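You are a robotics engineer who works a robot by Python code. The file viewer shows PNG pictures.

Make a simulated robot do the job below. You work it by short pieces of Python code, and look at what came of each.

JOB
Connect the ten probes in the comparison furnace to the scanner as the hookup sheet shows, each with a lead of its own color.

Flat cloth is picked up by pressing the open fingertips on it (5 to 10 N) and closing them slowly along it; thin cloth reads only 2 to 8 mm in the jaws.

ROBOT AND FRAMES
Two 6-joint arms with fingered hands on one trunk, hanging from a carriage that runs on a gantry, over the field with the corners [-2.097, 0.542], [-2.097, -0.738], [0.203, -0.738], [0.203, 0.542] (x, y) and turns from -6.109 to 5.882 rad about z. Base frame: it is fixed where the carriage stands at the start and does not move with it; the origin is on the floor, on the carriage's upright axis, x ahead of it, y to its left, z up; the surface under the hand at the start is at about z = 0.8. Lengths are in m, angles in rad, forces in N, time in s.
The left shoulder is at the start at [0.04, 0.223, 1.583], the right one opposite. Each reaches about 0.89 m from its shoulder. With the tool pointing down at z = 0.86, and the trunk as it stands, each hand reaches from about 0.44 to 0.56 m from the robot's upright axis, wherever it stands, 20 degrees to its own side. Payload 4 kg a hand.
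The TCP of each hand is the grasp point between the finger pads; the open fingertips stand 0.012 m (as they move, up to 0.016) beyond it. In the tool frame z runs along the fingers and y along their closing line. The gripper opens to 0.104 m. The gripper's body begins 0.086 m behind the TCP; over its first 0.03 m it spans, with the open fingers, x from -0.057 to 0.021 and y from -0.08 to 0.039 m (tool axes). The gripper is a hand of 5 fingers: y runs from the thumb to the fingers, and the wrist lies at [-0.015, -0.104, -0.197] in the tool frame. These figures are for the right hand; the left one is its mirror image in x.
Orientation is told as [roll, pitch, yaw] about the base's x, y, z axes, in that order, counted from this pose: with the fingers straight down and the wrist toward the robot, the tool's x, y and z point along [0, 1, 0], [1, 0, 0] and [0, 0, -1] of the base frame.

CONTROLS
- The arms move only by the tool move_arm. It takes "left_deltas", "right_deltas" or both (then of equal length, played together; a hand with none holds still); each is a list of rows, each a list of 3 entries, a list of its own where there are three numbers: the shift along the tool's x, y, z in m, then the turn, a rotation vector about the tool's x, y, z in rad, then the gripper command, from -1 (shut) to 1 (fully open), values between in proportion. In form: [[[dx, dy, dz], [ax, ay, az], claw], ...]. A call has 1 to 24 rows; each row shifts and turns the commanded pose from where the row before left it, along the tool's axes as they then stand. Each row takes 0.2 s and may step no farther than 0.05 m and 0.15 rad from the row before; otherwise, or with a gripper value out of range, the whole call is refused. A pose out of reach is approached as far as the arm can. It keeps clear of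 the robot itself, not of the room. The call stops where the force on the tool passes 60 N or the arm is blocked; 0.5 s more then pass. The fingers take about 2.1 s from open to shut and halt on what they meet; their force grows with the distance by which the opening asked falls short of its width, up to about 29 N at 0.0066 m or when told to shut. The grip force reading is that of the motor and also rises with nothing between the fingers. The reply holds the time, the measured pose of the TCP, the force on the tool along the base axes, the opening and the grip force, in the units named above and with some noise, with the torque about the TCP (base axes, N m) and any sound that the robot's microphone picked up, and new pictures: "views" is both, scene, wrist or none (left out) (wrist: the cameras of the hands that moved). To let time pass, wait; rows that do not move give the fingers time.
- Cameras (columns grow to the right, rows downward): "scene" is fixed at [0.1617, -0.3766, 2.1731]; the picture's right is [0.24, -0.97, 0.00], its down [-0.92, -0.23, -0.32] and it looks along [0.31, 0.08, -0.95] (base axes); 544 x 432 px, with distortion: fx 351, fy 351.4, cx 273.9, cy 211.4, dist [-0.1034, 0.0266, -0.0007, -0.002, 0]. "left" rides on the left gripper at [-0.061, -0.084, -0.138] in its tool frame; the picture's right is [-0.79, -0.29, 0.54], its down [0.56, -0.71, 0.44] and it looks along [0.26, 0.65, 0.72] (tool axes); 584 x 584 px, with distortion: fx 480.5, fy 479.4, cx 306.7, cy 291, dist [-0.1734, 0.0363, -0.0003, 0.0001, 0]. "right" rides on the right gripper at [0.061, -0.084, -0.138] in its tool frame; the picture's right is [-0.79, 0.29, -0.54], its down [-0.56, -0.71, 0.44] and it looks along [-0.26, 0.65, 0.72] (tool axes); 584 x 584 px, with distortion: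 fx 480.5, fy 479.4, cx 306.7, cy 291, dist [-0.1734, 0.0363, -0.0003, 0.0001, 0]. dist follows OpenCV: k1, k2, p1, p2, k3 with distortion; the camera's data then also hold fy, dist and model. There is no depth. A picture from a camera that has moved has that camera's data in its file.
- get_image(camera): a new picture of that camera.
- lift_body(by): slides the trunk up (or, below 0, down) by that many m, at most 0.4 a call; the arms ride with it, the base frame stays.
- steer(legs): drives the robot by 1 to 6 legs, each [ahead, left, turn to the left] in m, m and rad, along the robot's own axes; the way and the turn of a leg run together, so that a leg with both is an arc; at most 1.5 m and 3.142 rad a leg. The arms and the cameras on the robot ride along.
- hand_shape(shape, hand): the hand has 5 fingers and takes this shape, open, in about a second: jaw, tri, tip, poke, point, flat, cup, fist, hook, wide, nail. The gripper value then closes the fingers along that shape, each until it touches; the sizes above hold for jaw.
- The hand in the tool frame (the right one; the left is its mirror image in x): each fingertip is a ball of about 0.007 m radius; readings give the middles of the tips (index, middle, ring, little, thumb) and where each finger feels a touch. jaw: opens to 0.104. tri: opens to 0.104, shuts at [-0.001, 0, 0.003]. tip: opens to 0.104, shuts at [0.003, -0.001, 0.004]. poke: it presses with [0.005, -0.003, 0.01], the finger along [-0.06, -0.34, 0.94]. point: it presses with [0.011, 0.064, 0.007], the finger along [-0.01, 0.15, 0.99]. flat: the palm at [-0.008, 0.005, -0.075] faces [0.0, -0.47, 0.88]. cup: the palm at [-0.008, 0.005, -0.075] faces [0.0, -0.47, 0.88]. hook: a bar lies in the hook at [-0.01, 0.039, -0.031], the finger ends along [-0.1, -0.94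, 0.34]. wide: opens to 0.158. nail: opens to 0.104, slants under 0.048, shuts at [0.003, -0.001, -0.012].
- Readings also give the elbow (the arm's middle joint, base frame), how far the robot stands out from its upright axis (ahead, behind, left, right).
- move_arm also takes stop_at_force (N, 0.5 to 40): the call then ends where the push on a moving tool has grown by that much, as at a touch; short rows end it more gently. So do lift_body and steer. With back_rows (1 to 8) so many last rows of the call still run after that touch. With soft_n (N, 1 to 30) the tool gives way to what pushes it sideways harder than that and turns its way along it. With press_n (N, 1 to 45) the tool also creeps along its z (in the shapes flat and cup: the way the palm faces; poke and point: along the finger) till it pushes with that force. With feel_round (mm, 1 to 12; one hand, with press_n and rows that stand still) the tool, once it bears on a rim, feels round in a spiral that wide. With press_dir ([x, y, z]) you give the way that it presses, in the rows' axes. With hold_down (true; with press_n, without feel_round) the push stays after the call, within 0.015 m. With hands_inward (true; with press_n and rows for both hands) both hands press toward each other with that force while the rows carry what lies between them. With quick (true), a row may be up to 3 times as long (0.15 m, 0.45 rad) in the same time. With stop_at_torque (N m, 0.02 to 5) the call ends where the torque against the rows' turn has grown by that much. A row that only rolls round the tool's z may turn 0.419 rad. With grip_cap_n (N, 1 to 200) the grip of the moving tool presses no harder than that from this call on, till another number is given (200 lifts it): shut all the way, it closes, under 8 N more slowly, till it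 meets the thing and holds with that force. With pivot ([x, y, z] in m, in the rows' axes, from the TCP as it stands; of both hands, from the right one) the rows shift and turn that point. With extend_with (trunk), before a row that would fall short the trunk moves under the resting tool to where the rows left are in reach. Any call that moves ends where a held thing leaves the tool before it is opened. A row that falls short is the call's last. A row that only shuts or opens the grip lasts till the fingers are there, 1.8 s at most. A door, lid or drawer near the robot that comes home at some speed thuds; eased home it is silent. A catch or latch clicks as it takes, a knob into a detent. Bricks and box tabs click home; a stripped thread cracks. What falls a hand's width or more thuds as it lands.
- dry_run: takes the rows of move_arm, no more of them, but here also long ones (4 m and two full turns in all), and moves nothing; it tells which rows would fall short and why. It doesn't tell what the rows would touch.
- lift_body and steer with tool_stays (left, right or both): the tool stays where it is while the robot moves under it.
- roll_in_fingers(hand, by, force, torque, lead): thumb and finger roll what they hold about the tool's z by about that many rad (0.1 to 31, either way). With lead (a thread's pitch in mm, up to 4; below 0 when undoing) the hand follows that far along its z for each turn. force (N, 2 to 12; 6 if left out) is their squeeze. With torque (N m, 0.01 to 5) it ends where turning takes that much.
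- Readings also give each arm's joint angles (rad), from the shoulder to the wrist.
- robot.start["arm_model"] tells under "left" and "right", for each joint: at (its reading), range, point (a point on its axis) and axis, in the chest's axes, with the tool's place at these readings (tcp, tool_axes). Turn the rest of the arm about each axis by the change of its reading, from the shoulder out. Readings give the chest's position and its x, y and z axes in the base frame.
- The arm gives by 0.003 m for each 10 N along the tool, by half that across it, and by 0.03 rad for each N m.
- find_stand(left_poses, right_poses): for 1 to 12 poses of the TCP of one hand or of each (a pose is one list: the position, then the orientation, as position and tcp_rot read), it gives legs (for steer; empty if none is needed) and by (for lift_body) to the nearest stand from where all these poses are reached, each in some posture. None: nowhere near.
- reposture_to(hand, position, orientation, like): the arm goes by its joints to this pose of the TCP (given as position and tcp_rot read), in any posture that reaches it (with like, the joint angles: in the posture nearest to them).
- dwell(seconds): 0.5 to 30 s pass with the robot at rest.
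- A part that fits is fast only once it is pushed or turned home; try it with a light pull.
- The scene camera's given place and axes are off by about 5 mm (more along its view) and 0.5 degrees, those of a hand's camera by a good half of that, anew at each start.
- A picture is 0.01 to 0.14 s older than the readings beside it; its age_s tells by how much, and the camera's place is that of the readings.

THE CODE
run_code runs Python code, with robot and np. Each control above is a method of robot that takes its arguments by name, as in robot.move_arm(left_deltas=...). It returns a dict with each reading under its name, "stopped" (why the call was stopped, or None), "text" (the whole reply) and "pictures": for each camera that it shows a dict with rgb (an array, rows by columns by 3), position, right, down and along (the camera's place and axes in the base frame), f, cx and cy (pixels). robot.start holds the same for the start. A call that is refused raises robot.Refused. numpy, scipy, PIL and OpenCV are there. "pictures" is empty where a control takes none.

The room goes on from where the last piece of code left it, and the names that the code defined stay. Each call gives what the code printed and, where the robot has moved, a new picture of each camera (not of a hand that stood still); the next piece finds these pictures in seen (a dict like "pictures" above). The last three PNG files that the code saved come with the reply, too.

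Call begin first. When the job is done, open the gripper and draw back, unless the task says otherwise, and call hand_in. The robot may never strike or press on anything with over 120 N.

Request:
begin()

```text
The code runs in /workdir/runs/start0.
time: 0.0
left_position: [0.5927, 0.4254, 1.1325]
left_tcp_rot: [0.001, -0.001, 0.002]
left_ft_force: [-0.9, 0.4, -0.3]
left_ft_torque: [0.02, -0.01, -0.02]
left_grip_width: 0.1032
left_grip_force: 0.1
left_shape: jaw
left_fingertips: [[-0.011, 0.0584, 0.0034], [0.0097, 0.0588, 0.0043], [0.0304, 0.0594, -0.0001], [0.0545, 0.0553, -0.0176], [-0.0006, -0.0595, 0.0017]]
left_joint angles: [0.372, 0.37, 0.0, 1.4, 0.394, -1.138, -0.068]
left_elbow: [0.1829, 0.3467, 1.2971]
right_position: [0.3019, -0.3879, 1.1308]
right_tcp_rot: [0.001, -0.001, 0.001]
right_ft_force: [-0.5, 0.7, -0.3]
right_ft_torque: [0.01, 0.06, 0.01]
right_grip_width: 0.1036
right_grip_force: 0.0
right_shape: jaw
right_fingertips: [[0.0108, 0.058, 0.0032], [-0.0106, 0.0587, 0.0038], [-0.0308, 0.0591, 0.0008], [-0.0545, 0.0544, -0.0171], [-0.0002, -0.0593, 0.0024]]
right_joint angles: [-0.838, 0.946, 0.0, 2.255, 0.106, -0.738, 0.866]
right_elbow: [-0.0872, -0.5046, 1.4262]
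trunk travel left (down, up): [-0.756, 0.044]
robot x, y, heading: [-0.0062, 0.0018, -0.002]
stands out: [0.668, 0.165, 0.487, 0.584]
chest position: [-0.0005, -0.0002, 1.582]
chest axes: [[1.0, 0.0, 0.0], [0.0, 1.0, 0.0], [0.0, 0.0, 1.0]]
at 0 s; pictures: scene, right, left
```

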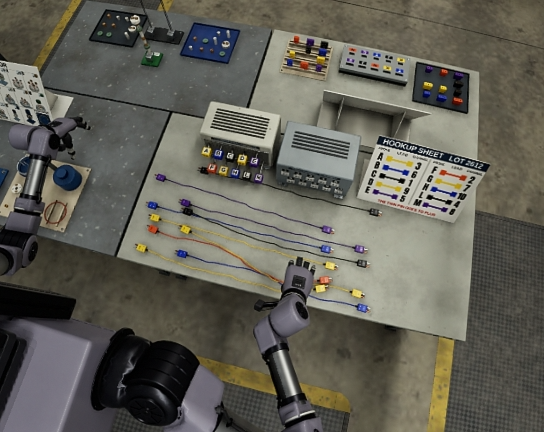

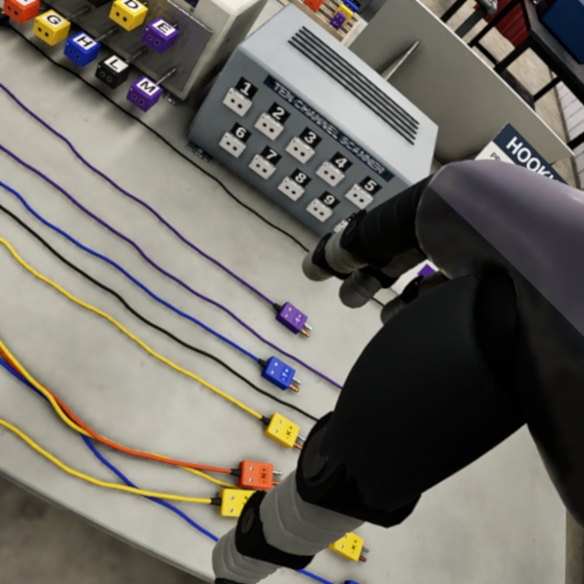

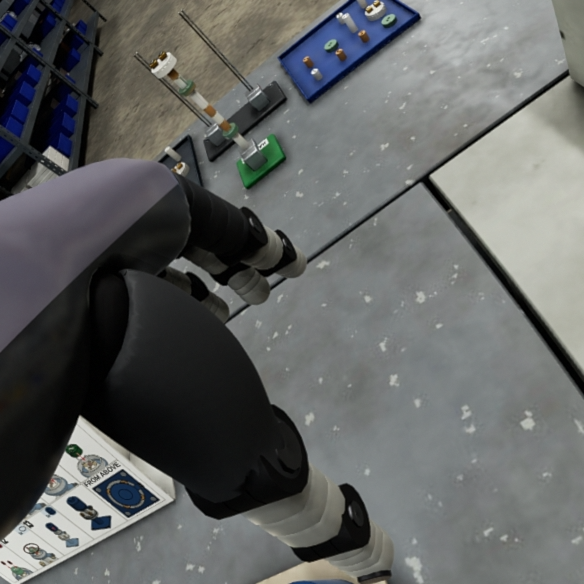

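```python
import cv2, json, time
from PIL import Image
print(robot.start.keys())
print(robot.start['arm_model'])
for k,v in robot.start['pictures'].items():
    print(k,{a:b for a,b in v.items() if a!='rgb'})
sc=robot.start['pictures']['scene']['rgb']
Image.fromarray(sc[120:340,120:500]).resize((1520,880),Image.LANCZOS).save('a.png')
Image.fromarray(sc[125:230,350:500]).resize((1200,840),Image.LANCZOS).save('b.png')
```

```text
dict_keys(['stopped', 'text', 'time', 'left_position', 'left_tcp_rot', 'left_ft_force', 'left_ft_torque', 'left_grip_width', 'left_grip_force', 'left_shape', 'left_fingertips', 'left_joint angles', 'left_elbow', 'right_position', 'right_tcp_rot', 'right_ft_force', 'right_ft_torque', 'right_grip_width', 'right_grip_force', 'right_shape', 'right_fingertips', 'right_joint angles', 'right_elbow', 'trunk travel left (down, up)', 'robot x, y, heading', 'stands out', 'chest position', 'chest axes', 'pictures', 'arm_model'])
{'left': {'at': [0.37193, 0.37001, 0.0, 1.39993, 0.39357, -1.1383, -0.06789], 'range': [[-1.15192, 2.96706], [-0.40143, 2.56563], [0.0, 0.0], [0.03491, 2.51327], [-2.86234, 2.86234], [-2.00713, 2.00713], [-3.00197, 3.00197]], 'point': [[0.04, 0.1524, 0.0], [0.04, 0.223, 0.0], [0.075, 0.2603, -0.0896], [0.1848, 0.3474, -0.2879], [0.2866, 0.3643, -0.2949], [0.4881, 0.4397, -0.2532], [0.5212, 0.4397, -0.2972]], 'axis': [[0.0, -1.0, 0.0], [0.9316, 0.0, 0.3634], [0.0, 0.0, 0.0], [0.1314, -0.9323, -0.3369], [-0.9757, -0.0615, -0.2104], [0.0541, -0.9977, 0.0408], [-0.6018, 0.0, 0.7986]], 'slides': [False, False, False, False, False, False, False], 'tcp': [0.5925, 0.4247, -0.4505], 'tool_axes': [[0.0001, 1.0, 0.0], [1.0, -0.0001, 0.0], [0.0, 0.0, -1.0]]}, 'right': {'at': [-0.83758, 0.94649, 0.0, 2.25531, 0.10559, -0.73827, 0.86638], 'range':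 [[-1.15192, 2.96706], [-0.40143, 2.56563], [0.0, 0.0], [0.03491, 2.51327], [-2.86234, 2.86234], [-2.00713, 2.00713], [-3.00197, 3.00197]], 'point': [[0.04, -0.1523, 0.0], [0.04, -0.223, 0.0], [-0.0048, -0.3068, -0.0404], [-0.0892, -0.5022, -0.1571], [-0.0082, -0.4705, -0.2129], [0.1965, -0.4033, -0.2532], [0.2296, -0.4033, -0.2971]], 'axis': [[0.0, -1.0, 0.0], [-0.6692, 0.0, 0.743], [0.0, 0.0, 0.0], [0.6029, -0.5845, 0.543], [0.7931, 0.5131, -0.3282], [0.6087, -0.6476, 0.4585], [0.6018, 0.0003, -0.7986]], 'slides': [False, False, False, False, False, False, False], 'tcp': [0.3009, -0.3882, -0.4504], 'tool_axes': [[-0.0002, 1.0, 0.0002], [1.0, 0.0002, 0.0], [0.0, 0.0002, -1.0]]}}
scene {'position': array([ 0.1617, -0.3766,  2.1731]), 'right': array([ 0.239, -0.971,  0.   ]), 'down': array([-0.919 , -0.2262, -0.3228]), 'along': array([ 0.3134,  0.0771, -0.9465]), 'f': 351.0, 'cx': 273.9, 'cy': 211.4, 'fy': 351.4, 'dist': array([-0.1034,  0.0266, -0.0007, -0.002 ,  0.    ]), 'model': 'radial', 'age_s': 0.109}
right {'position': array([ 0.2177, -0.3261,  1.2705]), 'right': array([ 0.2893, -0.7892,  0.5417]), 'down': array([-0.706, -0.558, -0.436]), 'along': array([ 0.6465, -0.2564, -0.7185]), 'f': 480.5, 'cx': 306.7, 'cy': 291.0, 'fy': 479.4, 'dist': array([-1.734e-01,  3.630e-02, -3.000e-04,  1.000e-04,  0.000e+00]), 'model': 'radial', 'age_s': 0.115}
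left {'position': array([0.5086, 0.364 , 1.2683]), 'right': array([-0.2885, -0.7886, -0.5429]), 'down': array([-0.706 ,  0.5583, -0.4357]), 'along': array([ 0.6467,  0.2576, -0.7179]), 'f': 480.5, 'cx': 306.7, 'cy': 291.0, 'fy': 479.4, 'dist': array([-1.734e-01,  3.630e-02, -3.000e-04,  1.000e-04,  0.000e+00]), 'model': 'radial', 'age_s': 0.119}
at 0 s; pictures: a.png, b.png
```

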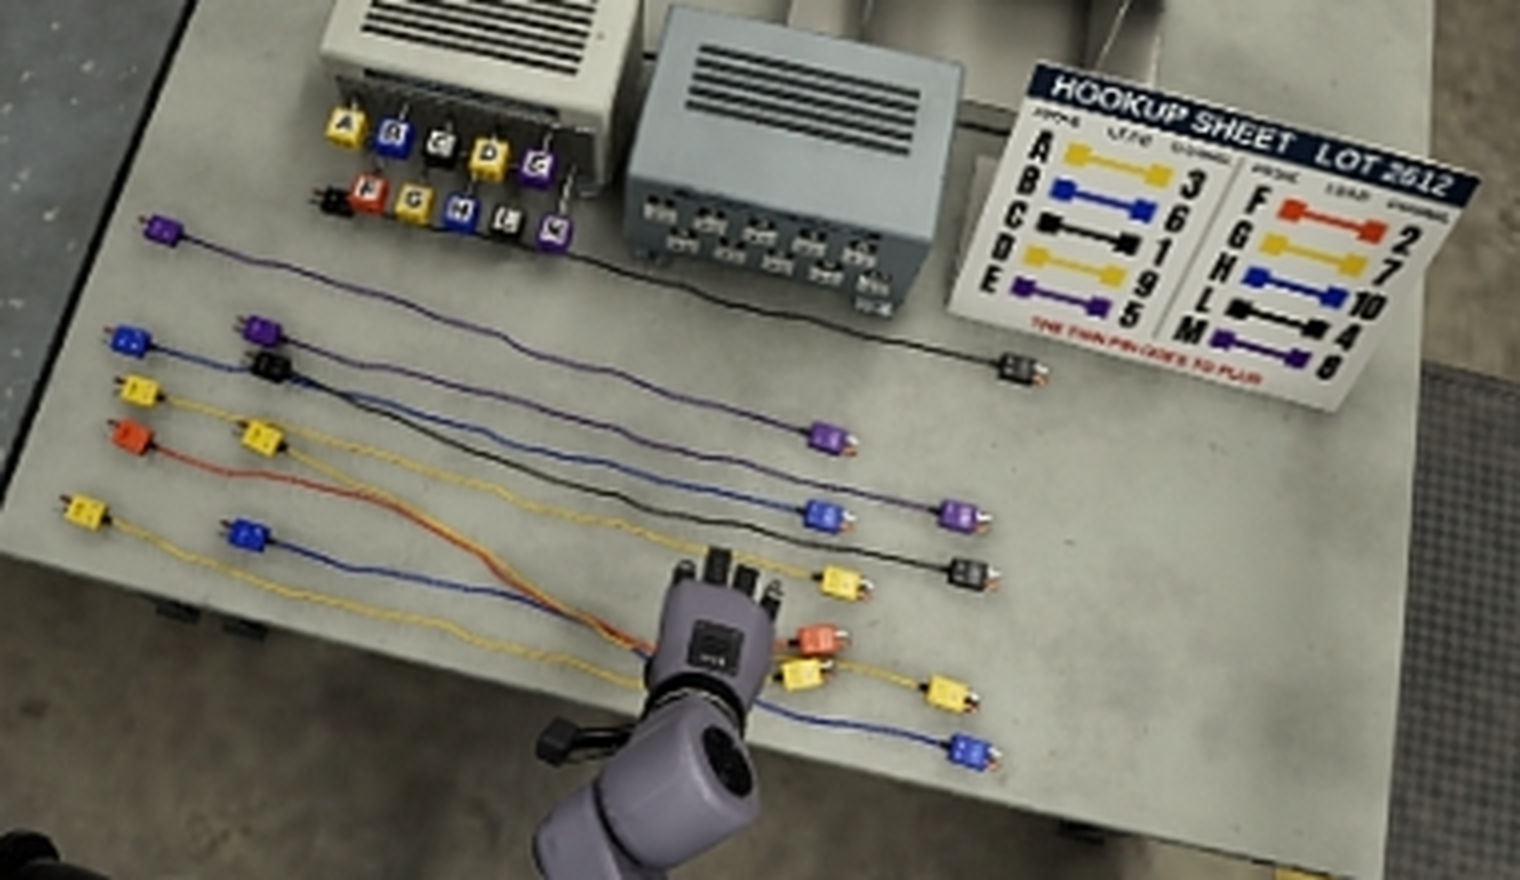

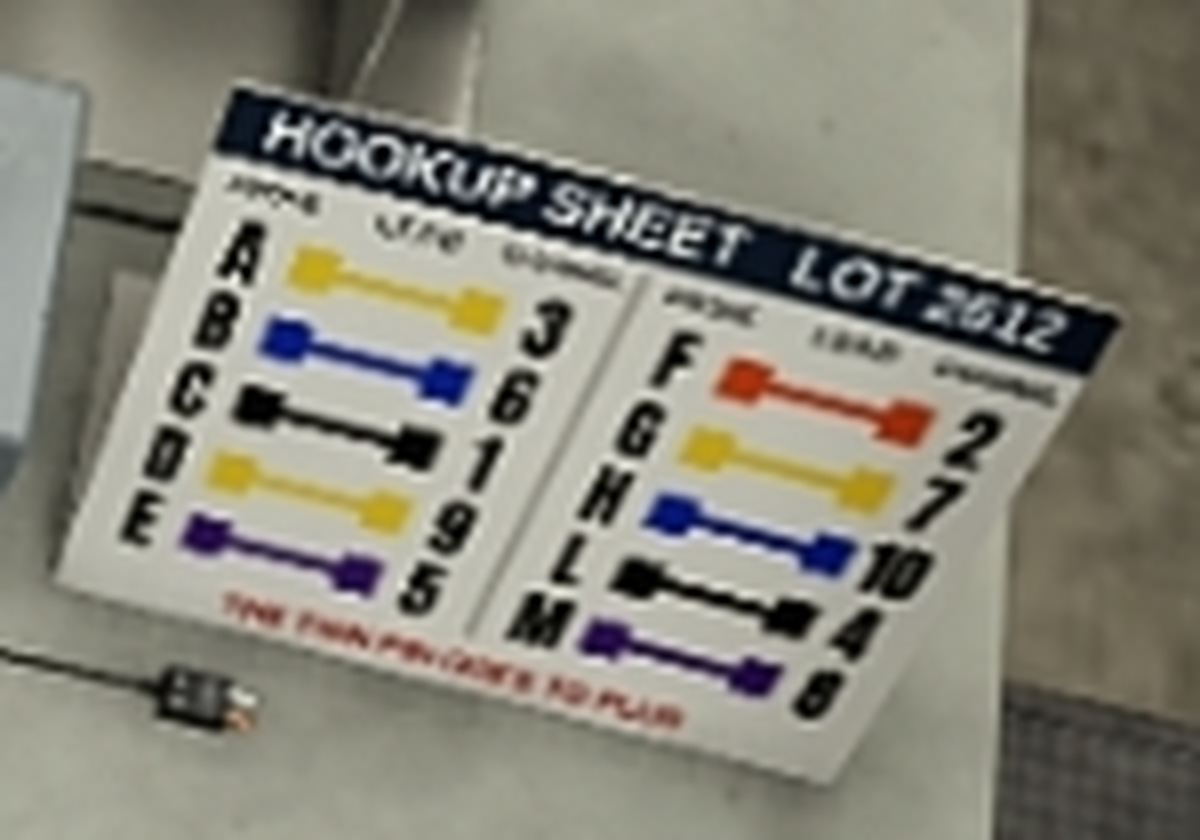

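```python
lib = r'''
import numpy as np, cv2, time
from PIL import Image, ImageDraw
from scipy.spatial.transform import Rotation as Rot
np.set_printoptions(precision=4, suppress=True, linewidth=160)
R0=np.array([[0,1,0],[1,0,0],[0,0,-1.]]).T
def rpy2R(r): return Rot.from_euler('xyz',r).as_matrix()@R0
def R2rpy(R): return Rot.from_matrix(R@R0.T).as_euler('xyz')
def rv(v): return Rot.from_rotvec(v).as_matrix()
def Rz(a): return rv([0,0,a])
def Ry(a): return rv([0,a,0])
def Rx(a): return rv([a,0,0])
def unit(v): v=np.array(v,float); return v/np.linalg.norm(v)
def camR(c):
    M=np.array([c['right'],c['down'],c['along']],float).T
    u,s,vt=np.linalg.svd(M); return u@vt
def camK(c): return np.array([[c['f'],0,c['cx']],[0,c['fy'],c['cy']],[0,0,1.]])
def proj(c,P):
    P=np.array(P,float); one=P.ndim==1
    X=(np.atleast_2d(P)-c['position'])@camR(c)
    x=X[:,0]/X[:,2]; y=X[:,1]/X[:,2]; r2=x*x+y*y
    k1,k2,p1,p2,k3=c['dist']
    d=1+k1*r2+k2*r2*r2+k3*r2**3
    xd=x*d+2*p1*x*y+p2*(r2+2*x*x); yd=y*d+p1*(r2+2*y*y)+2*p2*x*y
    uv=np.stack([c['f']*xd+c['cx'],c['fy']*yd+c['cy']],1)
    return uv[0] if one else uv
def ray(c,uv):
    p=cv2.undistortPointsIter(np.array([[uv]],float),camK(c),np.array(c['dist'],float),None,None,(cv2.TERM_CRITERIA_COUNT|cv2.TERM_CRITERIA_EPS,50,1e-9))[0,0]
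    return unit(camR(c)@np.array([p[0],p[1],1]))
def onz(c,uv,z):
    d=ray(c,uv); return c['position']+d*(z-c['position'][2])/d[2]
def onplane(c,uv,p0,n):
    d=ray(c,uv); return c['position']+d*np.dot(np.array(p0)-c['position'],n)/np.dot(d,n)
def tri(obs):
    A=np.zeros((3,3)); b=np.zeros(3)
    for c,uv in obs:
        d=ray(c,uv); M=np.eye(3)-np.outer(d,d); A+=M; b+=M@c['position']
    P=np.linalg.solve(A,b)
    return P,[float(np.round(np.linalg.norm(proj(c,P)-uv),1)) for c,uv in obs]
def crop(c,box,s,name,grid=20,marks=None):
    rgb=c['rgb'] if isinstance(c,dict) else c
    x0,y0,x1,y1=[int(v) for v in box]
    im=Image.fromarray(rgb).crop((x0,y0,x1,y1)).resize((int((x1-x0)*s),int((y1-y0)*s)),Image.BICUBIC)
    d=ImageDraw.Draw(im)
    if grid:
        for x in range((x0//grid+1)*grid,x1,grid):
            X=(x-x0+.5)*s; d.line([X,0,X,8],fill=(255,0,0)); d.text((X+2,8),str(x),fill=(255,0,0))
        for y in range((y0//grid+1)*grid,y1,grid):
            Y=(y-y0+.5)*s; d.line([0,Y,8,Y],fill=(255,0,0)); d.text((10,Y-4),str(y),fill=(255,0,0))
    if marks is not None:
        for m in marks:
            X=(m[0]-x0+.5)*s; Y=(m[1]-y0+.5)*s
            d.line([X-4,Y,X+4,Y],fill=(0,255,0)); d.line([X,Y-4,X,Y+4],fill=(0,255,0))
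    if name: im.save(name)
    return im
'''
open('lib.py','w').write(lib); exec(lib)
S0=robot.start['pictures']['scene']; Rc0=robot.start['pictures']['right']
def a2s(x,y): return (120+x/4-.5,120+y/4-.5)
pl={'blk1L':(335,202),'blk1R':(1017,368),'pur1L':(163,231),'pur1R':(828,438),'pur2L':(262,331),'pur2R':(958,516),'blu1L':(130,342),'blu1R':(824,516),'blk2L':(270,366),'blk2R':(967,574),'yel1L':(139,392),'yel1R':(843,582),'redL':(131,437),'redR':(818,640),'yel2L':(262,438),'yel2R':(947,694),'blu2L':(247,535),'blu2R':(970,752),'yel3L':(87,513),'yel3R':(801,675)}
for k,v in pl.items(): print(k,onz(S0,a2s(*v),0.81))
for n,a,b in [('pur1R',(828,438),(291,318)),('blu1R',(824,516),(279,373)),('yel1R',(843,582),(283,430)),('redR',(818,640),(257,474)),('E',(538,165),(160,35)),('M',(554,232),(145,92)),('H',(461,213),(82,48)),('1',(660,211),(237,100)),('5',(860,252),(359,196)),('6',(682,242),(232,143)),('9',(826,273),(319,209))]:
    print(n,tri([(S0,a2s(*a)),(Rc0,b)]))
for p in [(0,555),(1385,878),(1420,200),(200,0)]: print(onz(S0,a2s(*p),0.8))
crop(Rc0,(0,0,400,260),3.5,'a.png')
crop(Rc0,(200,280,380,580),4,'b.png')
```

```text
blk1L [0.7228 0.0738 0.81  ]
blk1R [ 0.7115 -0.6675  0.81  ]
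pur1L [0.6466 0.2444 0.81  ]
pur1R [ 0.591  -0.4903  0.81  ]
pur2L [0.5636 0.1033 0.81  ]
pur2R [ 0.5425 -0.633   0.81  ]
blu1L [0.5188 0.235  0.81  ]
blu1R [ 0.5109 -0.5021  0.81  ]
blk2L [0.5291 0.0829 0.81  ]
blk2R [ 0.4868 -0.6517  0.81  ]
yel1L [0.4694 0.2067 0.81  ]
yel1R [ 0.4505 -0.5333  0.81  ]
redL [0.4219 0.1982 0.81  ]
redR [ 0.3891 -0.5207  0.81  ]
yel2L [0.4537 0.0665 0.81  ]
yel2R [ 0.3671 -0.6526  0.81  ]
blu2L [0.3547 0.0497 0.81  ]
blu2R [ 0.3183 -0.6839  0.81  ]
yel3L [0.3359 0.2148 0.81  ]
yel3R [ 0.3524 -0.5114  0.81  ]
pur1R (array([ 0.5984, -0.4927,  0.7858]), [0.1, 0.3])
blu1R (array([ 0.5162, -0.505 ,  0.7871]), [0.3, 0.8])
yel1R (array([ 0.4548, -0.5372,  0.7843]), [0.4, 1.3])
redR (array([ 0.3909, -0.5237,  0.7901]), [0.5, 1.7])
E (array([ 0.7763, -0.1401,  0.8933]), [0.5, 1.6])
M (array([ 0.7331, -0.1661,  0.8356]), [0.4, 1.3])
H (array([ 0.7293, -0.0658,  0.8379]), [0.6, 1.9])
1 (array([ 0.7543, -0.2728,  0.898 ]), [0.4, 1.3])
5 (array([ 0.7618, -0.4788,  0.891 ]), [0.2, 0.7])
6 (array([ 0.7545, -0.2983,  0.8354]), [0.3, 1.0])
9 (array([ 0.7582, -0.4523,  0.8315]), [0.0, 0.1])
[0.2742 0.2912 0.8   ]
[ 0.2907 -1.1037  0.8   ]
[ 1.0233 -1.0911  0.8   ]
[0.9355 0.309  0.8   ]
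at 0 s; pictures: a.png, b.png
```

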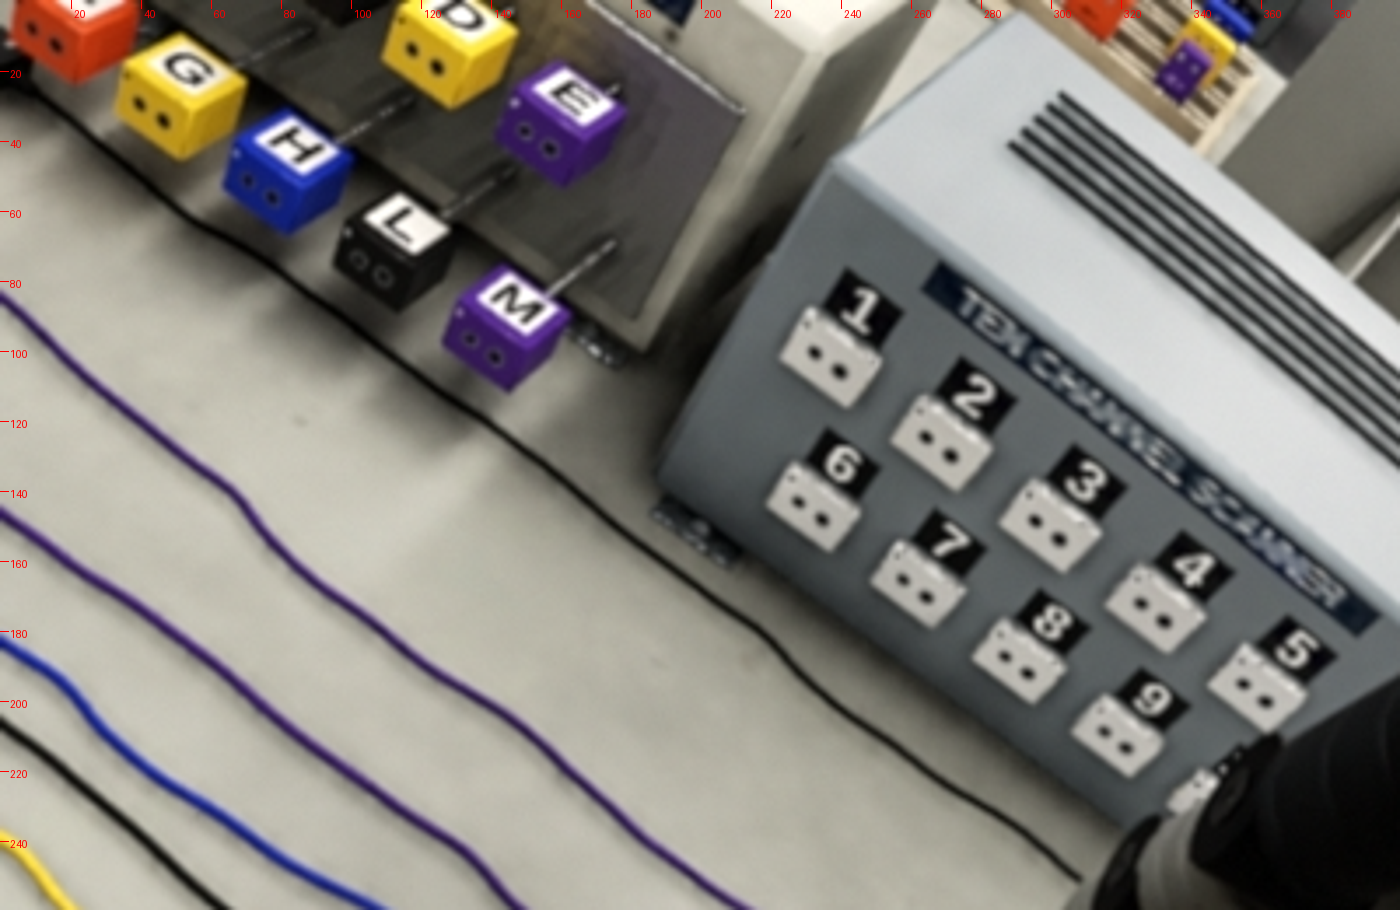

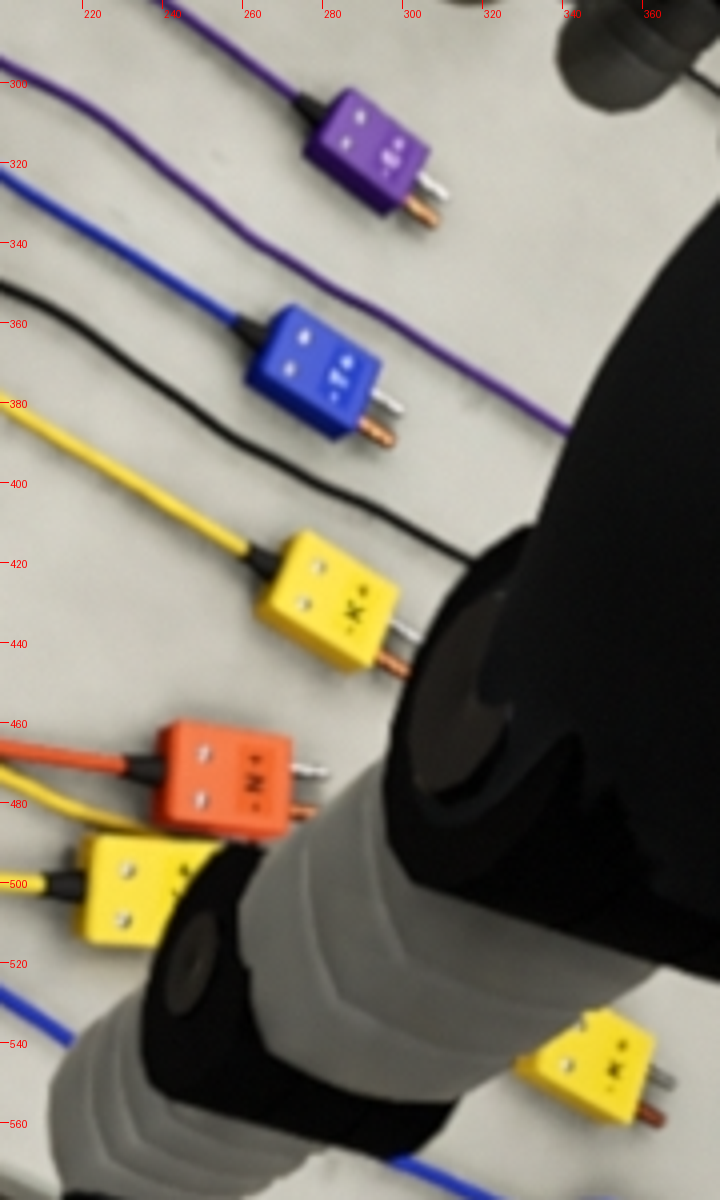

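```python
lib2 = r'''
from scipy.optimize import least_squares
AM=robot.start['arm_model']
def fk(h,q,full=False):
    m=AM[h]; R=np.eye(3); t=np.zeros(3); pts=[]
    for i in range(7):
        ax=np.array(m['axis'][i],float); p=np.array(m['point'][i],float)
        pts.append(R@p+t)
        if np.linalg.norm(ax)<.5: continue
        Ri=rv(unit(ax)*(q[i]-m['at'][i])); ti=p-Ri@p
        t=R@ti+t; R=R@Ri
    P=R@np.array(m['tcp'])+t; RR=R@np.array(m['tool_axes']).T
    return (P,RR,pts) if full else (P,RR)
IDX=[0,1,3,4,5,6]
def ik(h,P,R,chest,head=0.,q0=None):
    C=Rz(head); Pc=C.T@(np.array(P)-chest); Rc=C.T@R
    rng=np.array(AM[h]['range'])[IDX]
    q=np.array(AM[h]['at'] if q0 is None else q0,float)
    def f(x):
        q[IDX]=x; p,r=fk(h,q)
        return np.r_[p-Pc,0.2*Rot.from_matrix(r@Rc.T).as_rotvec()]
    s=least_squares(f,np.clip(q[IDX],rng[:,0]+1e-3,rng[:,1]-1e-3),bounds=(rng[:,0],rng[:,1]),max_nfev=60)
    q[IDX]=s.x
    marg=np.minimum(s.x-rng[:,0],rng[:,1]-s.x).min()
    return q.copy(),np.linalg.norm(s.fun),marg
'''
open('lib2.py','w').write(lib2); exec(lib2)
r=robot.get_image(camera='right'); print(r.keys()); print(r['text'])
L=[]
for i in range(6):
    r=robot.dwell(seconds=0.5); L.append(r['right_position']+r['right_tcp_rot']+r['right_ft_force']+r['robot x, y, heading']+r['chest position'])
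L=np.array(L); print(L.mean(0)); print(L.std(0)); print(r['text'])
def Rins(h,th):
    z=np.array([np.sin(th),0,-np.cos(th)]); y=np.array([0,-1. if h=='right' else 1.,0]); return np.array([np.cross(y,z),y,z]).T
for th in [0.5,0.8]:
  for cz in [1.58,1.45,1.3]:
    for cx,cy,hd in [(0.2,0.1,0),(0.2,0.3,0),(0.2,0.45,0),(0.2,0.3,-.5),(0.2,0.45,-.5),(0.2,0.45,-.9)]:
        q,e,m=ik('right',[0.7,-0.07,0.835],Rins('right',th),np.array([cx,cy,cz]),hd,q0=[0.4,0.4,0,1.2,0.4,-1,0])
        print(th,cz,cx,cy,hd,q.round(2),round(e,3),round(m,2))
```

```text
dict_keys(['stopped', 'text', 'taken', 'pictures'])
taken
[ 0.3019 -0.3879  1.1308  0.001  -0.001   0.001   0.1667  0.25   -0.0333 -0.0062  0.0018 -0.002  -0.0005 -0.0002  1.582 ]
[0.     0.     0.     0.     0.     0.     0.1972 0.35   0.4819 0.     0.     0.     0.     0.     0.    ]
time: 3.1
left_position: [0.5927, 0.4254, 1.1325]
left_tcp_rot: [0.001, -0.001, 0.002]
left_ft_force: [0.6, -0.9, -0.1]
left_mean force: [-0.1, 0.16, -0.11]
left_ft_torque: [-0.03, 0.01, 0.0]
left_grip_width: 0.1032
left_grip_force: 0.1
left_shape: jaw
left_fingertips: [[-0.011, 0.0584, 0.0034], [0.0097, 0.0588, 0.0043], [0.0304, 0.0594, -0.0001], [0.0545, 0.0553, -0.0176], [-0.0006, -0.0595, 0.0017]]
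left_joint angles: [0.372, 0.37, 0.0, 1.4, 0.394, -1.138, -0.068]
left_elbow: [0.1829, 0.3467, 1.2971]
right_position: [0.3019, -0.3879, 1.1308]
right_tcp_rot: [0.001, -0.001, 0.001]
right_ft_force: [0.3, 0.9, 0.5]
right_mean force: [0.31, 0.24, 0.25]
right_ft_torque: [0.02, -0.02, 0.0]
right_grip_width: 0.1036
right_grip_force: 0.1
right_shape: jaw
right_fingertips: [[0.0108, 0.058, 0.0032], [-0.0106, 0.0587, 0.0038], [-0.0308, 0.0591, 0.0008], [-0.0545, 0.0544, -0.0171], [-0.0002, -0.0593, 0.0024]]
right_joint angles: [-0.838, 0.946, 0.0, 2.255, 0.106, -0.738, 0.866]
right_elbow: [-0.0872, -0.5046, 1.4262]
trunk travel left (down, up): [-0.756, 0.044]
robot x, y, heading: [-0.0062, 0.0018, -0.002]
stands out: [0.668, 0.165, 0.487, 0.584]
chest position: [-0.0005, -0.0002, 1.582]
chest axes: [[1.0, 0.0, 0.0], [0.0, 1.0, 0.0], [0.0, 0.0, 1.0]]
0.5 1.58 0.2 0.1 0 [ 0.39 -0.21  0.    0.16 -1.49 -0.77  3.  ] 0.036 0.0
0.5 1.58 0.2 0.3 0 [ 0.4   0.07  0.    0.14 -1.44 -0.54  3.  ] 0.024 0.0
0.5 1.58 0.2 0.45 0 [ 0.42  0.28  0.    0.08 -1.42 -0.32  3.  ] 0.049 0.0
0.5 1.58 0.2 0.3 -0.5 [ 0.56 -0.18  0.    0.35  1.94  0.46 -0.9 ] 0.072 0.22
0.5 1.58 0.2 0.45 -0.5 [ 0.64  0.01  0.    0.31  2.15  0.34 -1.08] 0.101 0.27
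0.5 1.58 0.2 0.45 -0.9 [ 0.65 -0.27  0.    0.32  2.04  0.29 -1.3 ] 0.162 0.13
0.5 1.45 0.2 0.1 0 [ 0.14 -0.34  0.    0.88 -1.32 -1.    2.49] 0.0 0.06
0.5 1.45 0.2 0.3 0 [ 0.1   0.01  0.    1.05 -0.89 -0.88  2.24] 0.0 0.41
0.5 1.45 0.2 0.45 0 [ 0.16  0.27  0.    0.89 -0.62 -0.7   2.17] 0.0 0.67
0.5 1.45 0.2 0.3 -0.5 [ 0.52 -0.29  0.    0.3  -1.5  -0.64  2.51] 0.0 0.11
0.5 1.45 0.2 0.45 -0.5 [ 0.73 -0.07  0.    0.03 -1.52 -0.4   2.62] 0.02 0.0
0.5 1.45 0.2 0.45 -0.9 [ 0.74 -0.33  0.    0.03 -1.76 -0.33  2.56] 0.087 0.0
0.5 1.3 0.2 0.1 0 [ 0.09 -0.4   0.    1.46 -1.06 -1.18  1.9 ] 0.043 0.0
0.5 1.3 0.2 0.3 0 [ 0.05 -0.02  0.    1.63 -0.7  -1.26  1.81] 0.0 0.38
0.5 1.3 0.2 0.45 0 [ 0.04  0.39  0.    1.54 -0.31 -1.18  1.87] 0.0 0.79
0.5 1.3 0.2 0.3 -0.5 [ 0.34 -0.4   0.    1.12 -0.91 -0.88  1.6 ] 0.03 0.0
0.5 1.3 0.2 0.45 -0.5 [ 0.51 -0.18  0.    0.98 -0.71 -0.88  1.56] 0.0 0.22
0.5 1.3 0.2 0.45 -0.9 [ 0.91 -0.4   0.    0.03 -1.38 -0.42  2.19] 0.024 0.0
0.8 1.58 0.2 0.1 0 [ 0.38 -0.21  0.    0.38  1.53  0.76 -0.02] 0.032 0.19
0.8 1.58 0.2 0.3 0 [0.38 0.08 0.   0.38 1.61 0.54 0.01] 0.021 0.34
0.8 1.58 0.2 0.45 0 [ 0.4   0.3   0.    0.35  1.79  0.33 -0.1 ] 0.046 0.32
0.8 1.58 0.2 0.3 -0.5 [ 0.51 -0.19  0.    0.38  1.59  0.36 -0.44] 0.074 0.21
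0.8 1.58 0.2 0.45 -0.5 [ 0.59 -0.    0.    0.34  1.82  0.23 -0.61] 0.102 0.3
0.8 1.58 0.2 0.45 -0.9 [ 0.63 -0.27  0.    0.33  1.83  0.18 -0.94] 0.161 0.13
0.8 1.45 0.2 0.1 0 [ 0.06 -0.29  0.    0.83 -1.67 -0.85  3.  ] 0.0 0.0
0.8 1.45 0.2 0.3 0 [ 0.01  0.05  0.    0.97 -1.28 -0.64  2.83] 0.0 0.17
0.8 1.45 0.2 0.45 0 [ 0.09  0.32  0.    0.76 -1.2  -0.42  2.96] 0.0 0.04
0.8 1.45 0.2 0.3 -0.5 [ 0.38 -0.23  0.    0.44 -1.88 -0.47  3.  ] 0.008 0.0
0.8 1.45 0.2 0.45 -0.5 [ 0.69 -0.01  0.    0.34  1.85  0.27 -0.64] 0.007 0.3
0.8 1.45 0.2 0.45 -0.9 [ 0.73 -0.29  0.    0.32  1.95  0.21 -1.04] 0.072 0.11
0.8 1.3 0.2 0.1 0 [-0.11 -0.4   0.    1.43 -1.47 -0.79  2.46] 0.03 0.0
0.8 1.3 0.2 0.3 0 [-0.09  0.    0.    1.63 -0.84 -0.94  2.15] 0.0 0.4
0.8 1.3 0.2 0.45 0 [-0.1   0.41  0.    1.53 -0.49 -0.86  2.24] 0.0 0.76
0.8 1.3 0.2 0.3 -0.5 [ 0.18 -0.4   0.    1.17 -1.16 -0.56  1.98] 0.011 0.0
0.8 1.3 0.2 0.45 -0.5 [ 0.38 -0.15  0.    1.06 -0.74 -0.58  1.78] 0.0 0.25
0.8 1.3 0.2 0.45 -0.9 [ 0.75 -0.39  0.    0.25 -1.54 -0.3   2.44] 0.0 0.02
at 3 s; pictures: scene
```

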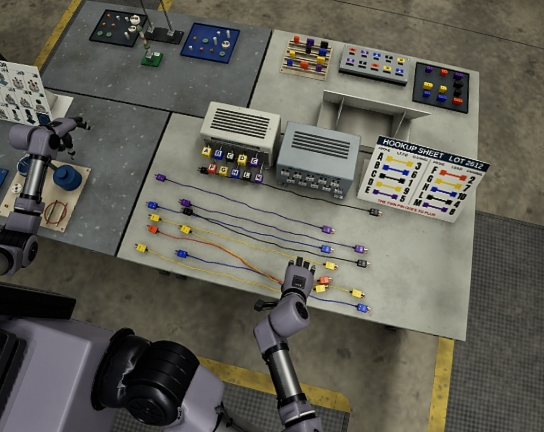

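```python
lib3 = r'''
class St: pass
st=St(); st.r=None; st.g={'left':1.,'right':1.}; st.pics={}; st.log=[]
def upd(r):
    if 'left_position' in r: st.r=r
    for k,v in r.get('pictures',{}).items(): st.pics[k]=v
    if r.get('stopped'): print('STOPPED:',r['stopped'])
    ex=[k for k in r if 'sound' in k or 'heard' in k]
    for k in ex: print(k,r[k])
    return r
def pose(h): return np.array(st.r[h+'_position']),rpy2R(st.r[h+'_tcp_rot'])
def chest(): 
    a=np.array(st.r['chest axes']); return np.array(st.r['chest position']),np.arctan2(a[0][1],a[0][0])
def mkrows(P0,Ra,wps,g,step=0.04,astep=0.13):
    rows=[]; P=np.array(P0,float); R=Ra
    for P1,R1 in wps:
        P1=np.array(P1,float); w=Rot.from_matrix(R.T@R1).as_rotvec()
        n=int(max(1,np.ceil(np.linalg.norm(P1-P)/step-1e-9),np.ceil(np.linalg.norm(w)/astep-1e-9)))
        d=(P1-P)/n
        for i in range(n):
            rows.append([list(map(float,R.T@d)),list(map(float,w/n)),float(g)]); R=R@rv(w/n)
        P=P1
    return rows
def runrows(h,rows,**kw):
    for i in range(0,len(rows),24):
        r=upd(robot.move_arm(**{h+'_deltas':rows[i:i+24]},**kw))
        if r['stopped']: break
    return r
def path(h,wps,g=None,step=0.04,astep=0.13,**kw):
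    if g is not None: st.g[h]=g
    P,R=pose(h)
    r=runrows(h,mkrows(P,R,wps,st.g[h],step,astep),**kw)
    P,R=pose(h); e=np.linalg.norm(P-wps[-1][0]); a=np.linalg.norm(Rot.from_matrix(R.T@wps[-1][1]).as_rotvec())
    if e>0.003 or a>0.03: print('  off target',h,round(e,4),round(a,3))
    return r
def goto(h,P=None,R=None,**kw):
    P0,Ra=pose(h)
    return path(h,[(P0 if P is None else np.array(P,float),Ra if R is None else R)],**kw)
def grip(h,g,n=1,**kw):
    st.g[h]=g
    return upd(robot.move_arm(**{h+'_deltas':[[[0,0,0],[0,0,0],float(g)]]*n},**kw))
def snap(h):
    c=robot.get_image(camera=h)['pictures'][h]
    if h!='scene':
        c['P'],c['R']=pose(h); c['h']=h; c['q']=st.r[h+'_joint angles']; c['chest']=chest()
    st.pics[h]=c; return c
def show(h):
    r=st.r; print(h,'P',r[h+'_position'],'rot',r[h+'_tcp_rot'],'F',r[h+'_ft_force'],'w',r[h+'_grip_width'],'gf',r[h+'_grip_force'],'q',r[h+'_joint angles'],'chest',r['chest position'])
'''
open('lib3.py','w').write(lib3); exec(lib3)
upd(r)
for sh in ['tri','tip','nail']:
    upd(robot.hand_shape(shape=sh,hand='right'))
    print(sh,st.r['right_grip_width'],st.r['right_fingertips'])
    for g in [-0.2,-0.5]:
        grip('right',g,2)
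        print(sh,g,st.r['right_grip_width'],st.r['right_fingertips'])
    c=snap('right'); Image.fromarray(c['rgb']).save(sh+'.png')
print(st.r['text'])
```

```text
tri 0.1038 [[0.0108, 0.058, 0.0032], [-0.0106, 0.0587, 0.0038], [-0.0257, -0.0087, -0.052], [-0.0419, -0.0112, -0.0584], [-0.0002, -0.0593, 0.0024]]
tri -0.2 0.0413 [[0.0077, 0.0284, 0.0034], [-0.0099, 0.0279, 0.0034], [-0.0256, -0.0068, -0.0552], [-0.0422, -0.0103, -0.0616], [-0.0002, -0.0283, 0.0033]]
tri -0.5 0.0272 [[0.0076, 0.0199, 0.0038], [-0.0102, 0.0202, 0.0039], [-0.0261, -0.0077, -0.0564], [-0.0422, -0.0103, -0.0616], [0.0003, -0.0214, 0.0032]]
tip 0.1038 [[0.0111, 0.0565, 0.0026], [-0.0098, -0.0029, -0.0445], [-0.0263, -0.007, -0.0561], [-0.0422, -0.0103, -0.0616], [-0.0001, -0.0588, 0.0023]]
tip -0.2 0.0384 [[0.0078, 0.026, 0.0048], [-0.0105, -0.0035, -0.0468], [-0.025, -0.007, -0.0557], [-0.0422, -0.0103, -0.0616], [0.0004, -0.0282, 0.003]]
tip -0.5 0.0214 [[0.0074, 0.0183, 0.0039], [-0.0105, -0.0035, -0.0468], [-0.0256, -0.0085, -0.056], [-0.0422, -0.0103, -0.0616], [0.0002, -0.021, 0.0035]]
nail 0.0968 [[0.0107, 0.0552, 0.0038], [-0.0105, -0.0035, -0.0468], [-0.0256, -0.0085, -0.056], [-0.0422, -0.0103, -0.0616], [0.0006, -0.0588, 0.0021]]
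nail -0.2 0.0403 [[0.0076, 0.0271, -0.0111], [-0.0105, -0.0035, -0.0468], [-0.0265, -0.0071, -0.0555], [-0.0421, -0.0107, -0.0609], [-0.0005, -0.0285, -0.0133]]
nail -0.5 0.0256 [[0.0079, 0.0184, -0.0118], [-0.0105, -0.0035, -0.0468], [-0.0265, -0.0071, -0.0555], [-0.0417, -0.0093, -0.0622], [0.0008, -0.0206, -0.0129]]
time: 15.9
left_position: [0.5927, 0.4254, 1.1325]
left_tcp_rot: [0.001, -0.001, 0.002]
left_ft_force: [0.4, -0.4, -0.2]
left_mean force: [-0.32, 0.09, 0.03]
left_ft_torque: [0.0, 0.03, 0.01]
left_grip_width: 0.1032
left_grip_force: 0.0
left_shape: jaw
left_fingertips: [[-0.011, 0.0584, 0.0034], [0.0097, 0.0588, 0.0043], [0.0304, 0.0594, -0.0001], [0.0545, 0.0553, -0.0176], [-0.0006, -0.0595, 0.0017]]
left_joint angles: [0.372, 0.37, 0.0, 1.4, 0.394, -1.138, -0.068]
left_elbow: [0.1829, 0.3467, 1.2971]
right_position: [0.3019, -0.3879, 1.1308]
right_tcp_rot: [0.001, -0.001, 0.001]
right_ft_force: [0.4, 0.3, -0.4]
right_mean force: [0.06, -0.12, -0.02]
right_ft_torque: [-0.01, 0.01, -0.04]
right_grip_width: 0.0256
right_grip_force: 0.0
right_shape: nail
right_fingertips: [[0.0079, 0.0184, -0.0118], [-0.0105, -0.0035, -0.0468], [-0.0265, -0.0071, -0.0555], [-0.0417, -0.0093, -0.0622], [0.0008, -0.0206, -0.0129]]
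right_joint angles: [-0.838, 0.946, 0.0, 2.255, 0.106, -0.738, 0.866]
right_elbow: [-0.0872, -0.5046, 1.4262]
right joints allow a turn about the tool's z of: [1.92, -0.175]
trunk travel left (down, up): [-0.756, 0.044]
robot x, y, heading: [-0.0062, 0.0018, -0.002]
stands out: [0.668, 0.165, 0.487, 0.584]
chest position: [-0.0005, -0.0002, 1.582]
chest axes: [[1.0, 0.0, 0.0], [0.0, 1.0, 0.0], [0.0, 0.0, 1.0]]
at 16 s; pictures: scene, right, tri.png, tip.png, nail.png
```

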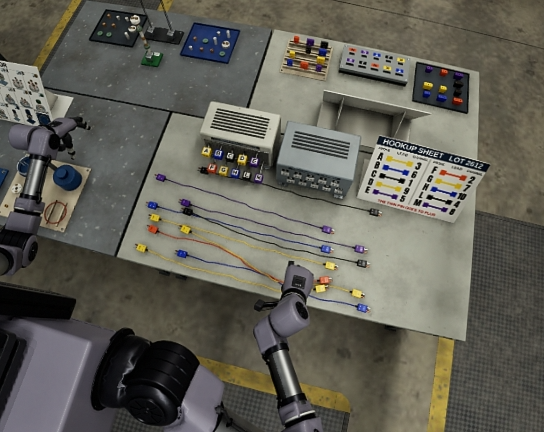

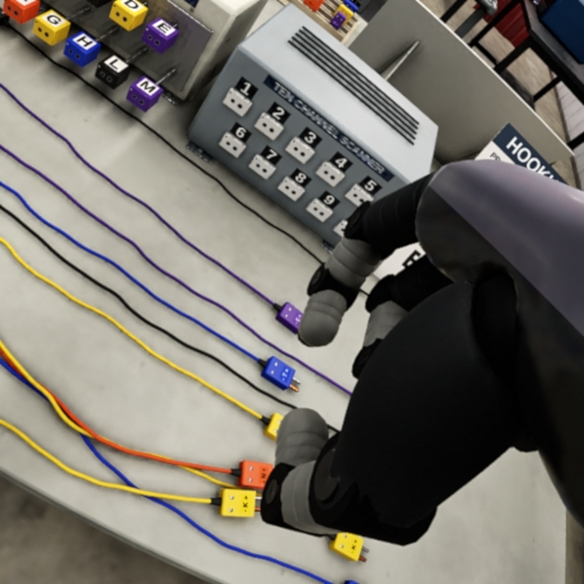

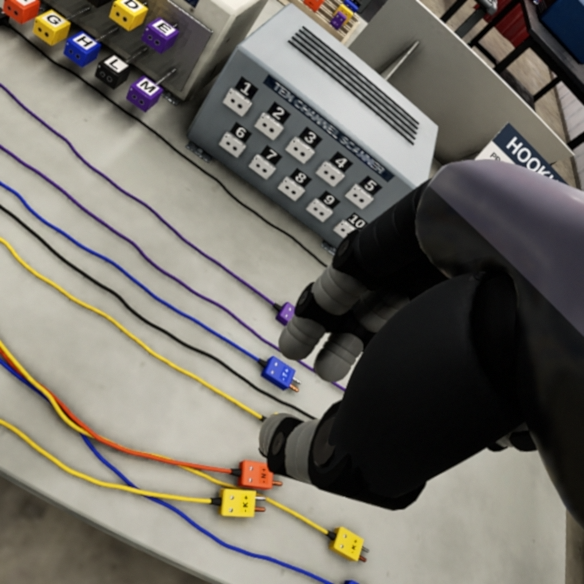

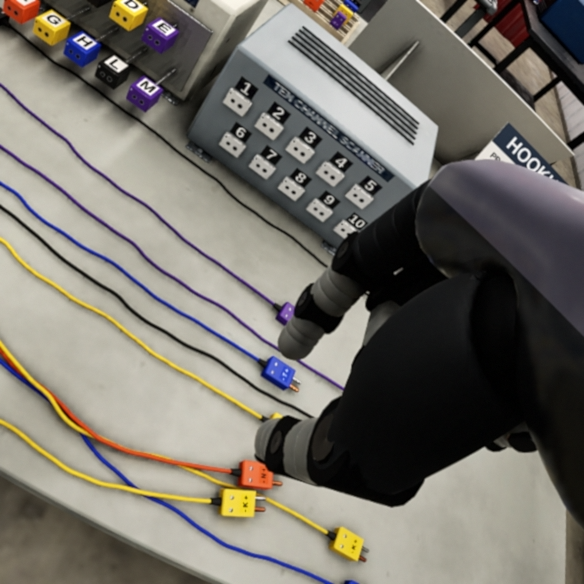

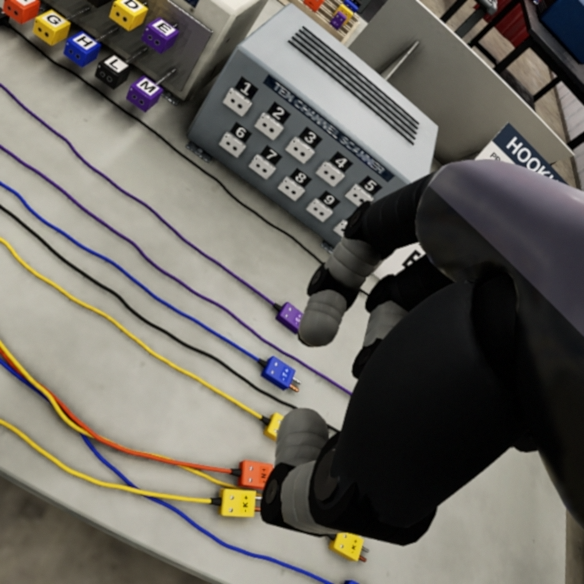

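```python
upd(robot.hand_shape(shape='tip',hand='right')); grip('right',-0.2)
upd(robot.hand_shape(shape='tip',hand='left')); grip('left',-0.2)
def Rplug(h,yaw,th):
    return Rz(yaw)@Rins(h,th)
q0=[0.1,0.4,0,1.5,0,-1.1,1.0]
for th in [0.6]:
  for ch,hd in [((0.2,0.4,1.38),0),((0.2,0.45,1.38),0),((0.15,0.45,1.35),0),((0.2,0.5,1.38),0),((0.2,0.35,1.38),0.3),((0.1,0.4,1.33),0)]:
    out=[]
    for P,yw in [((0.72,0.07,0.79),1.57),((0.65,0.245,0.79),1.57),((0.336,0.215,0.79),1.57),((0.355,0.05,0.79),1.57),((0.336,0.215,0.9),1.57),((0.71,0.04,0.835),0),((0.71,-0.17,0.835),0),((0.755,0.06,0.895),0),((0.755,-0.14,0.895),0),((0.6,0.04,0.9),0)]:
        q,e,m=ik('right',P,Rplug('right',yw,th),np.array(ch),hd,q0=q0); out.append((round(e,3),round(m,2)))
    print(th,ch,hd,' '.join('%.3f/%.2f'%o for o in out))
print(ik('left',[0.38,0.33,1.42],rpy2R([0,-0.7,0]),np.array([0,0,1.58])))
print(ik('left',[0.38,0.33,1.40],rpy2R([0,0,0]),np.array([0,0,1.58])))
```

```text
0.6 (0.2, 0.4, 1.38) 0 0.000/0.78 0.000/0.42 0.000/0.22 0.000/0.25 0.000/0.02 0.000/0.38 0.000/0.80 0.000/0.32 0.000/0.76 0.000/0.35
0.6 (0.2, 0.45, 1.38) 0 0.000/0.86 0.000/0.55 0.000/0.21 0.000/0.26 0.011/0.00 0.000/0.49 0.000/0.88 0.000/0.44 0.000/0.85 0.000/0.53
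0.6 (0.15, 0.45, 1.35) 0 0.000/0.77 0.000/0.54 0.000/0.27 0.000/0.30 0.000/0.04 0.000/0.48 0.000/0.85 0.000/0.44 0.000/0.81 0.000/0.52
0.6 (0.2, 0.5, 1.38) 0 0.000/0.57 0.000/0.68 0.000/0.19 0.000/0.17 0.030/0.00 0.000/0.60 0.000/0.73 0.000/0.55 0.000/0.92 0.000/0.67
0.6 (0.2, 0.35, 1.38) 0.3 0.000/0.93 0.000/0.53 0.000/0.07 0.023/0.00 0.042/0.00 0.000/0.53 0.000/0.45 0.000/0.51 0.000/0.59 0.000/0.46
0.6 (0.1, 0.4, 1.33) 0 0.000/0.71 0.000/0.41 0.000/0.36 0.000/0.36 0.000/0.01 0.000/0.38 0.000/0.75 0.000/0.34 0.000/0.70 0.000/0.35
(array([-0.7678,  1.2   ,  0.    ,  2.5133, -0.8495, -0.9417,  1.7358]), np.float64(0.04942476610757872), np.float64(9.793810207270326e-11))
(array([ 0.339 ,  0.8161,  0.    ,  2.5133,  0.921 , -2.0071,  0.7101]), np.float64(0.03440115085671704), np.float64(4.440892098500626e-16))
at 22 s; pictures: scene, right, left
```

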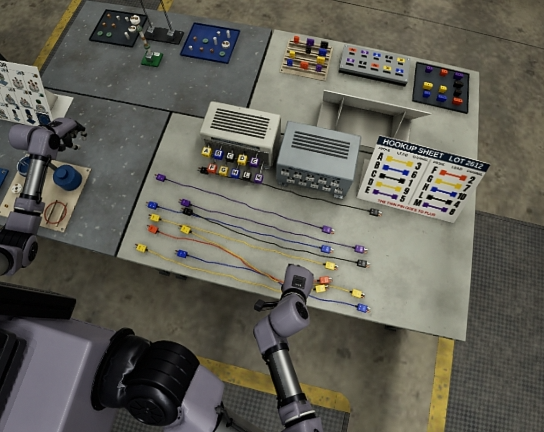

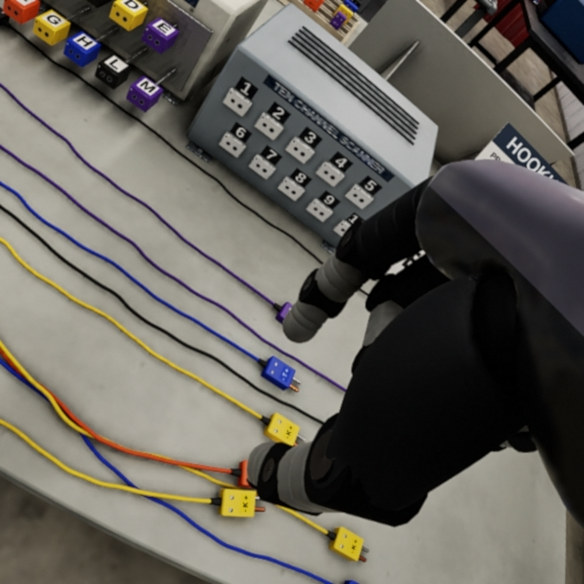

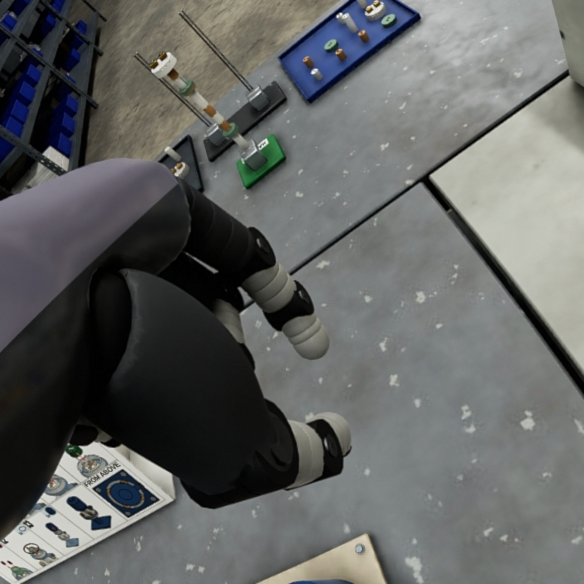

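```python
def park(h,**kw):
    c,hd=chest(); s=1 if h=='left' else -1
    return goto(h,c+Rz(hd)@np.array([0.55,0.28*s,-0.22]),Rz(hd)@rpy2R([0,-0.6,0]),**kw)
print(ik('left',[0.55,0.28,1.36],rpy2R([0,-0.6,0]),np.array([0,0,1.58])))
park('left'); show('left')
goto('right',[0.5,-0.33,1.2]); park('right'); show('right')
r=upd(robot.steer(legs=[[0.15,0.45,0]])); print(r['text'])
```

```text
(array([ 0.1704,  0.0555,  0.    ,  2.2648,  0.0284, -1.1889,  0.0383]), np.float64(2.5758277280902383e-09), np.float64(0.2484954693899848))
left P [0.5491, 0.2812, 1.3628] rot [0.004, -0.599, -0.002] F [0.3, 0.5, 0.2] w 0.0404 gf 0.2 q [0.169, 0.059, 0.0, 2.264, 0.028, -1.189, 0.038] chest [-0.0004, -0.0002, 1.5819]
  off target right 0.0037 0.005
right P [0.5476, -0.279, 1.3616] rot [-0.002, -0.605, 0.0] F [0.1, 0.3, 0.4] w 0.0398 gf 0.0 q [0.159, 0.052, 0.0, 2.269, 0.023, -1.175, 0.037] chest [-0.0006, -0.0003, 1.5819]
time: 29.4
left_position: [0.707, 0.7257, 1.3605]
left_tcp_rot: [0.003, -0.595, -0.01]
left_ft_force: [0.5, 1.0, -0.7]
left_ft_torque: [0.02, 0.03, 0.0]
left_grip_width: 0.0404
left_grip_force: 0.1
left_shape: tip
left_fingertips: [[-0.0075, 0.0272, 0.0035], [0.0099, -0.0037, -0.0464], [0.026, -0.007, -0.0551], [0.0425, -0.0104, -0.0627], [-0.0005, -0.0276, 0.003]]
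left_joint angles: [0.169, 0.059, 0.0, 2.262, 0.03, -1.189, 0.038]
left_elbow: [0.2878, 0.692, 1.2504]
right_position: [0.7012, 0.1637, 1.3614]
right_tcp_rot: [-0.004, -0.606, -0.009]
right_ft_force: [0.6, 0.1, -0.7]
right_ft_torque: [-0.03, 0.04, 0.02]
right_grip_width: 0.0398
right_grip_force: 0.0
right_shape: tip
right_fingertips: [[0.0079, 0.0272, 0.0037], [-0.0105, -0.0035, -0.0468], [-0.0265, -0.0071, -0.0555], [-0.0423, -0.0092, -0.0623], [-0.0001, -0.0288, 0.0026]]
right_joint angles: [0.157, 0.054, 0.0, 2.267, 0.024, -1.173, 0.037]
right_elbow: [0.275, 0.2069, 1.2465]
trunk travel left (down, up): [-0.756, 0.044]
robot x, y, heading: [0.1555, 0.4502, -0.005]
stands out: [0.584, 0.094, 0.343, 0.342]
chest position: [0.1545, 0.4484, 1.5838]
chest axes: [[1.0, -0.0087, 0.0], [0.0087, 1.0, 0.0], [0.0, 0.0, 1.0]]
at 29 s; pictures: scene, right, left
```

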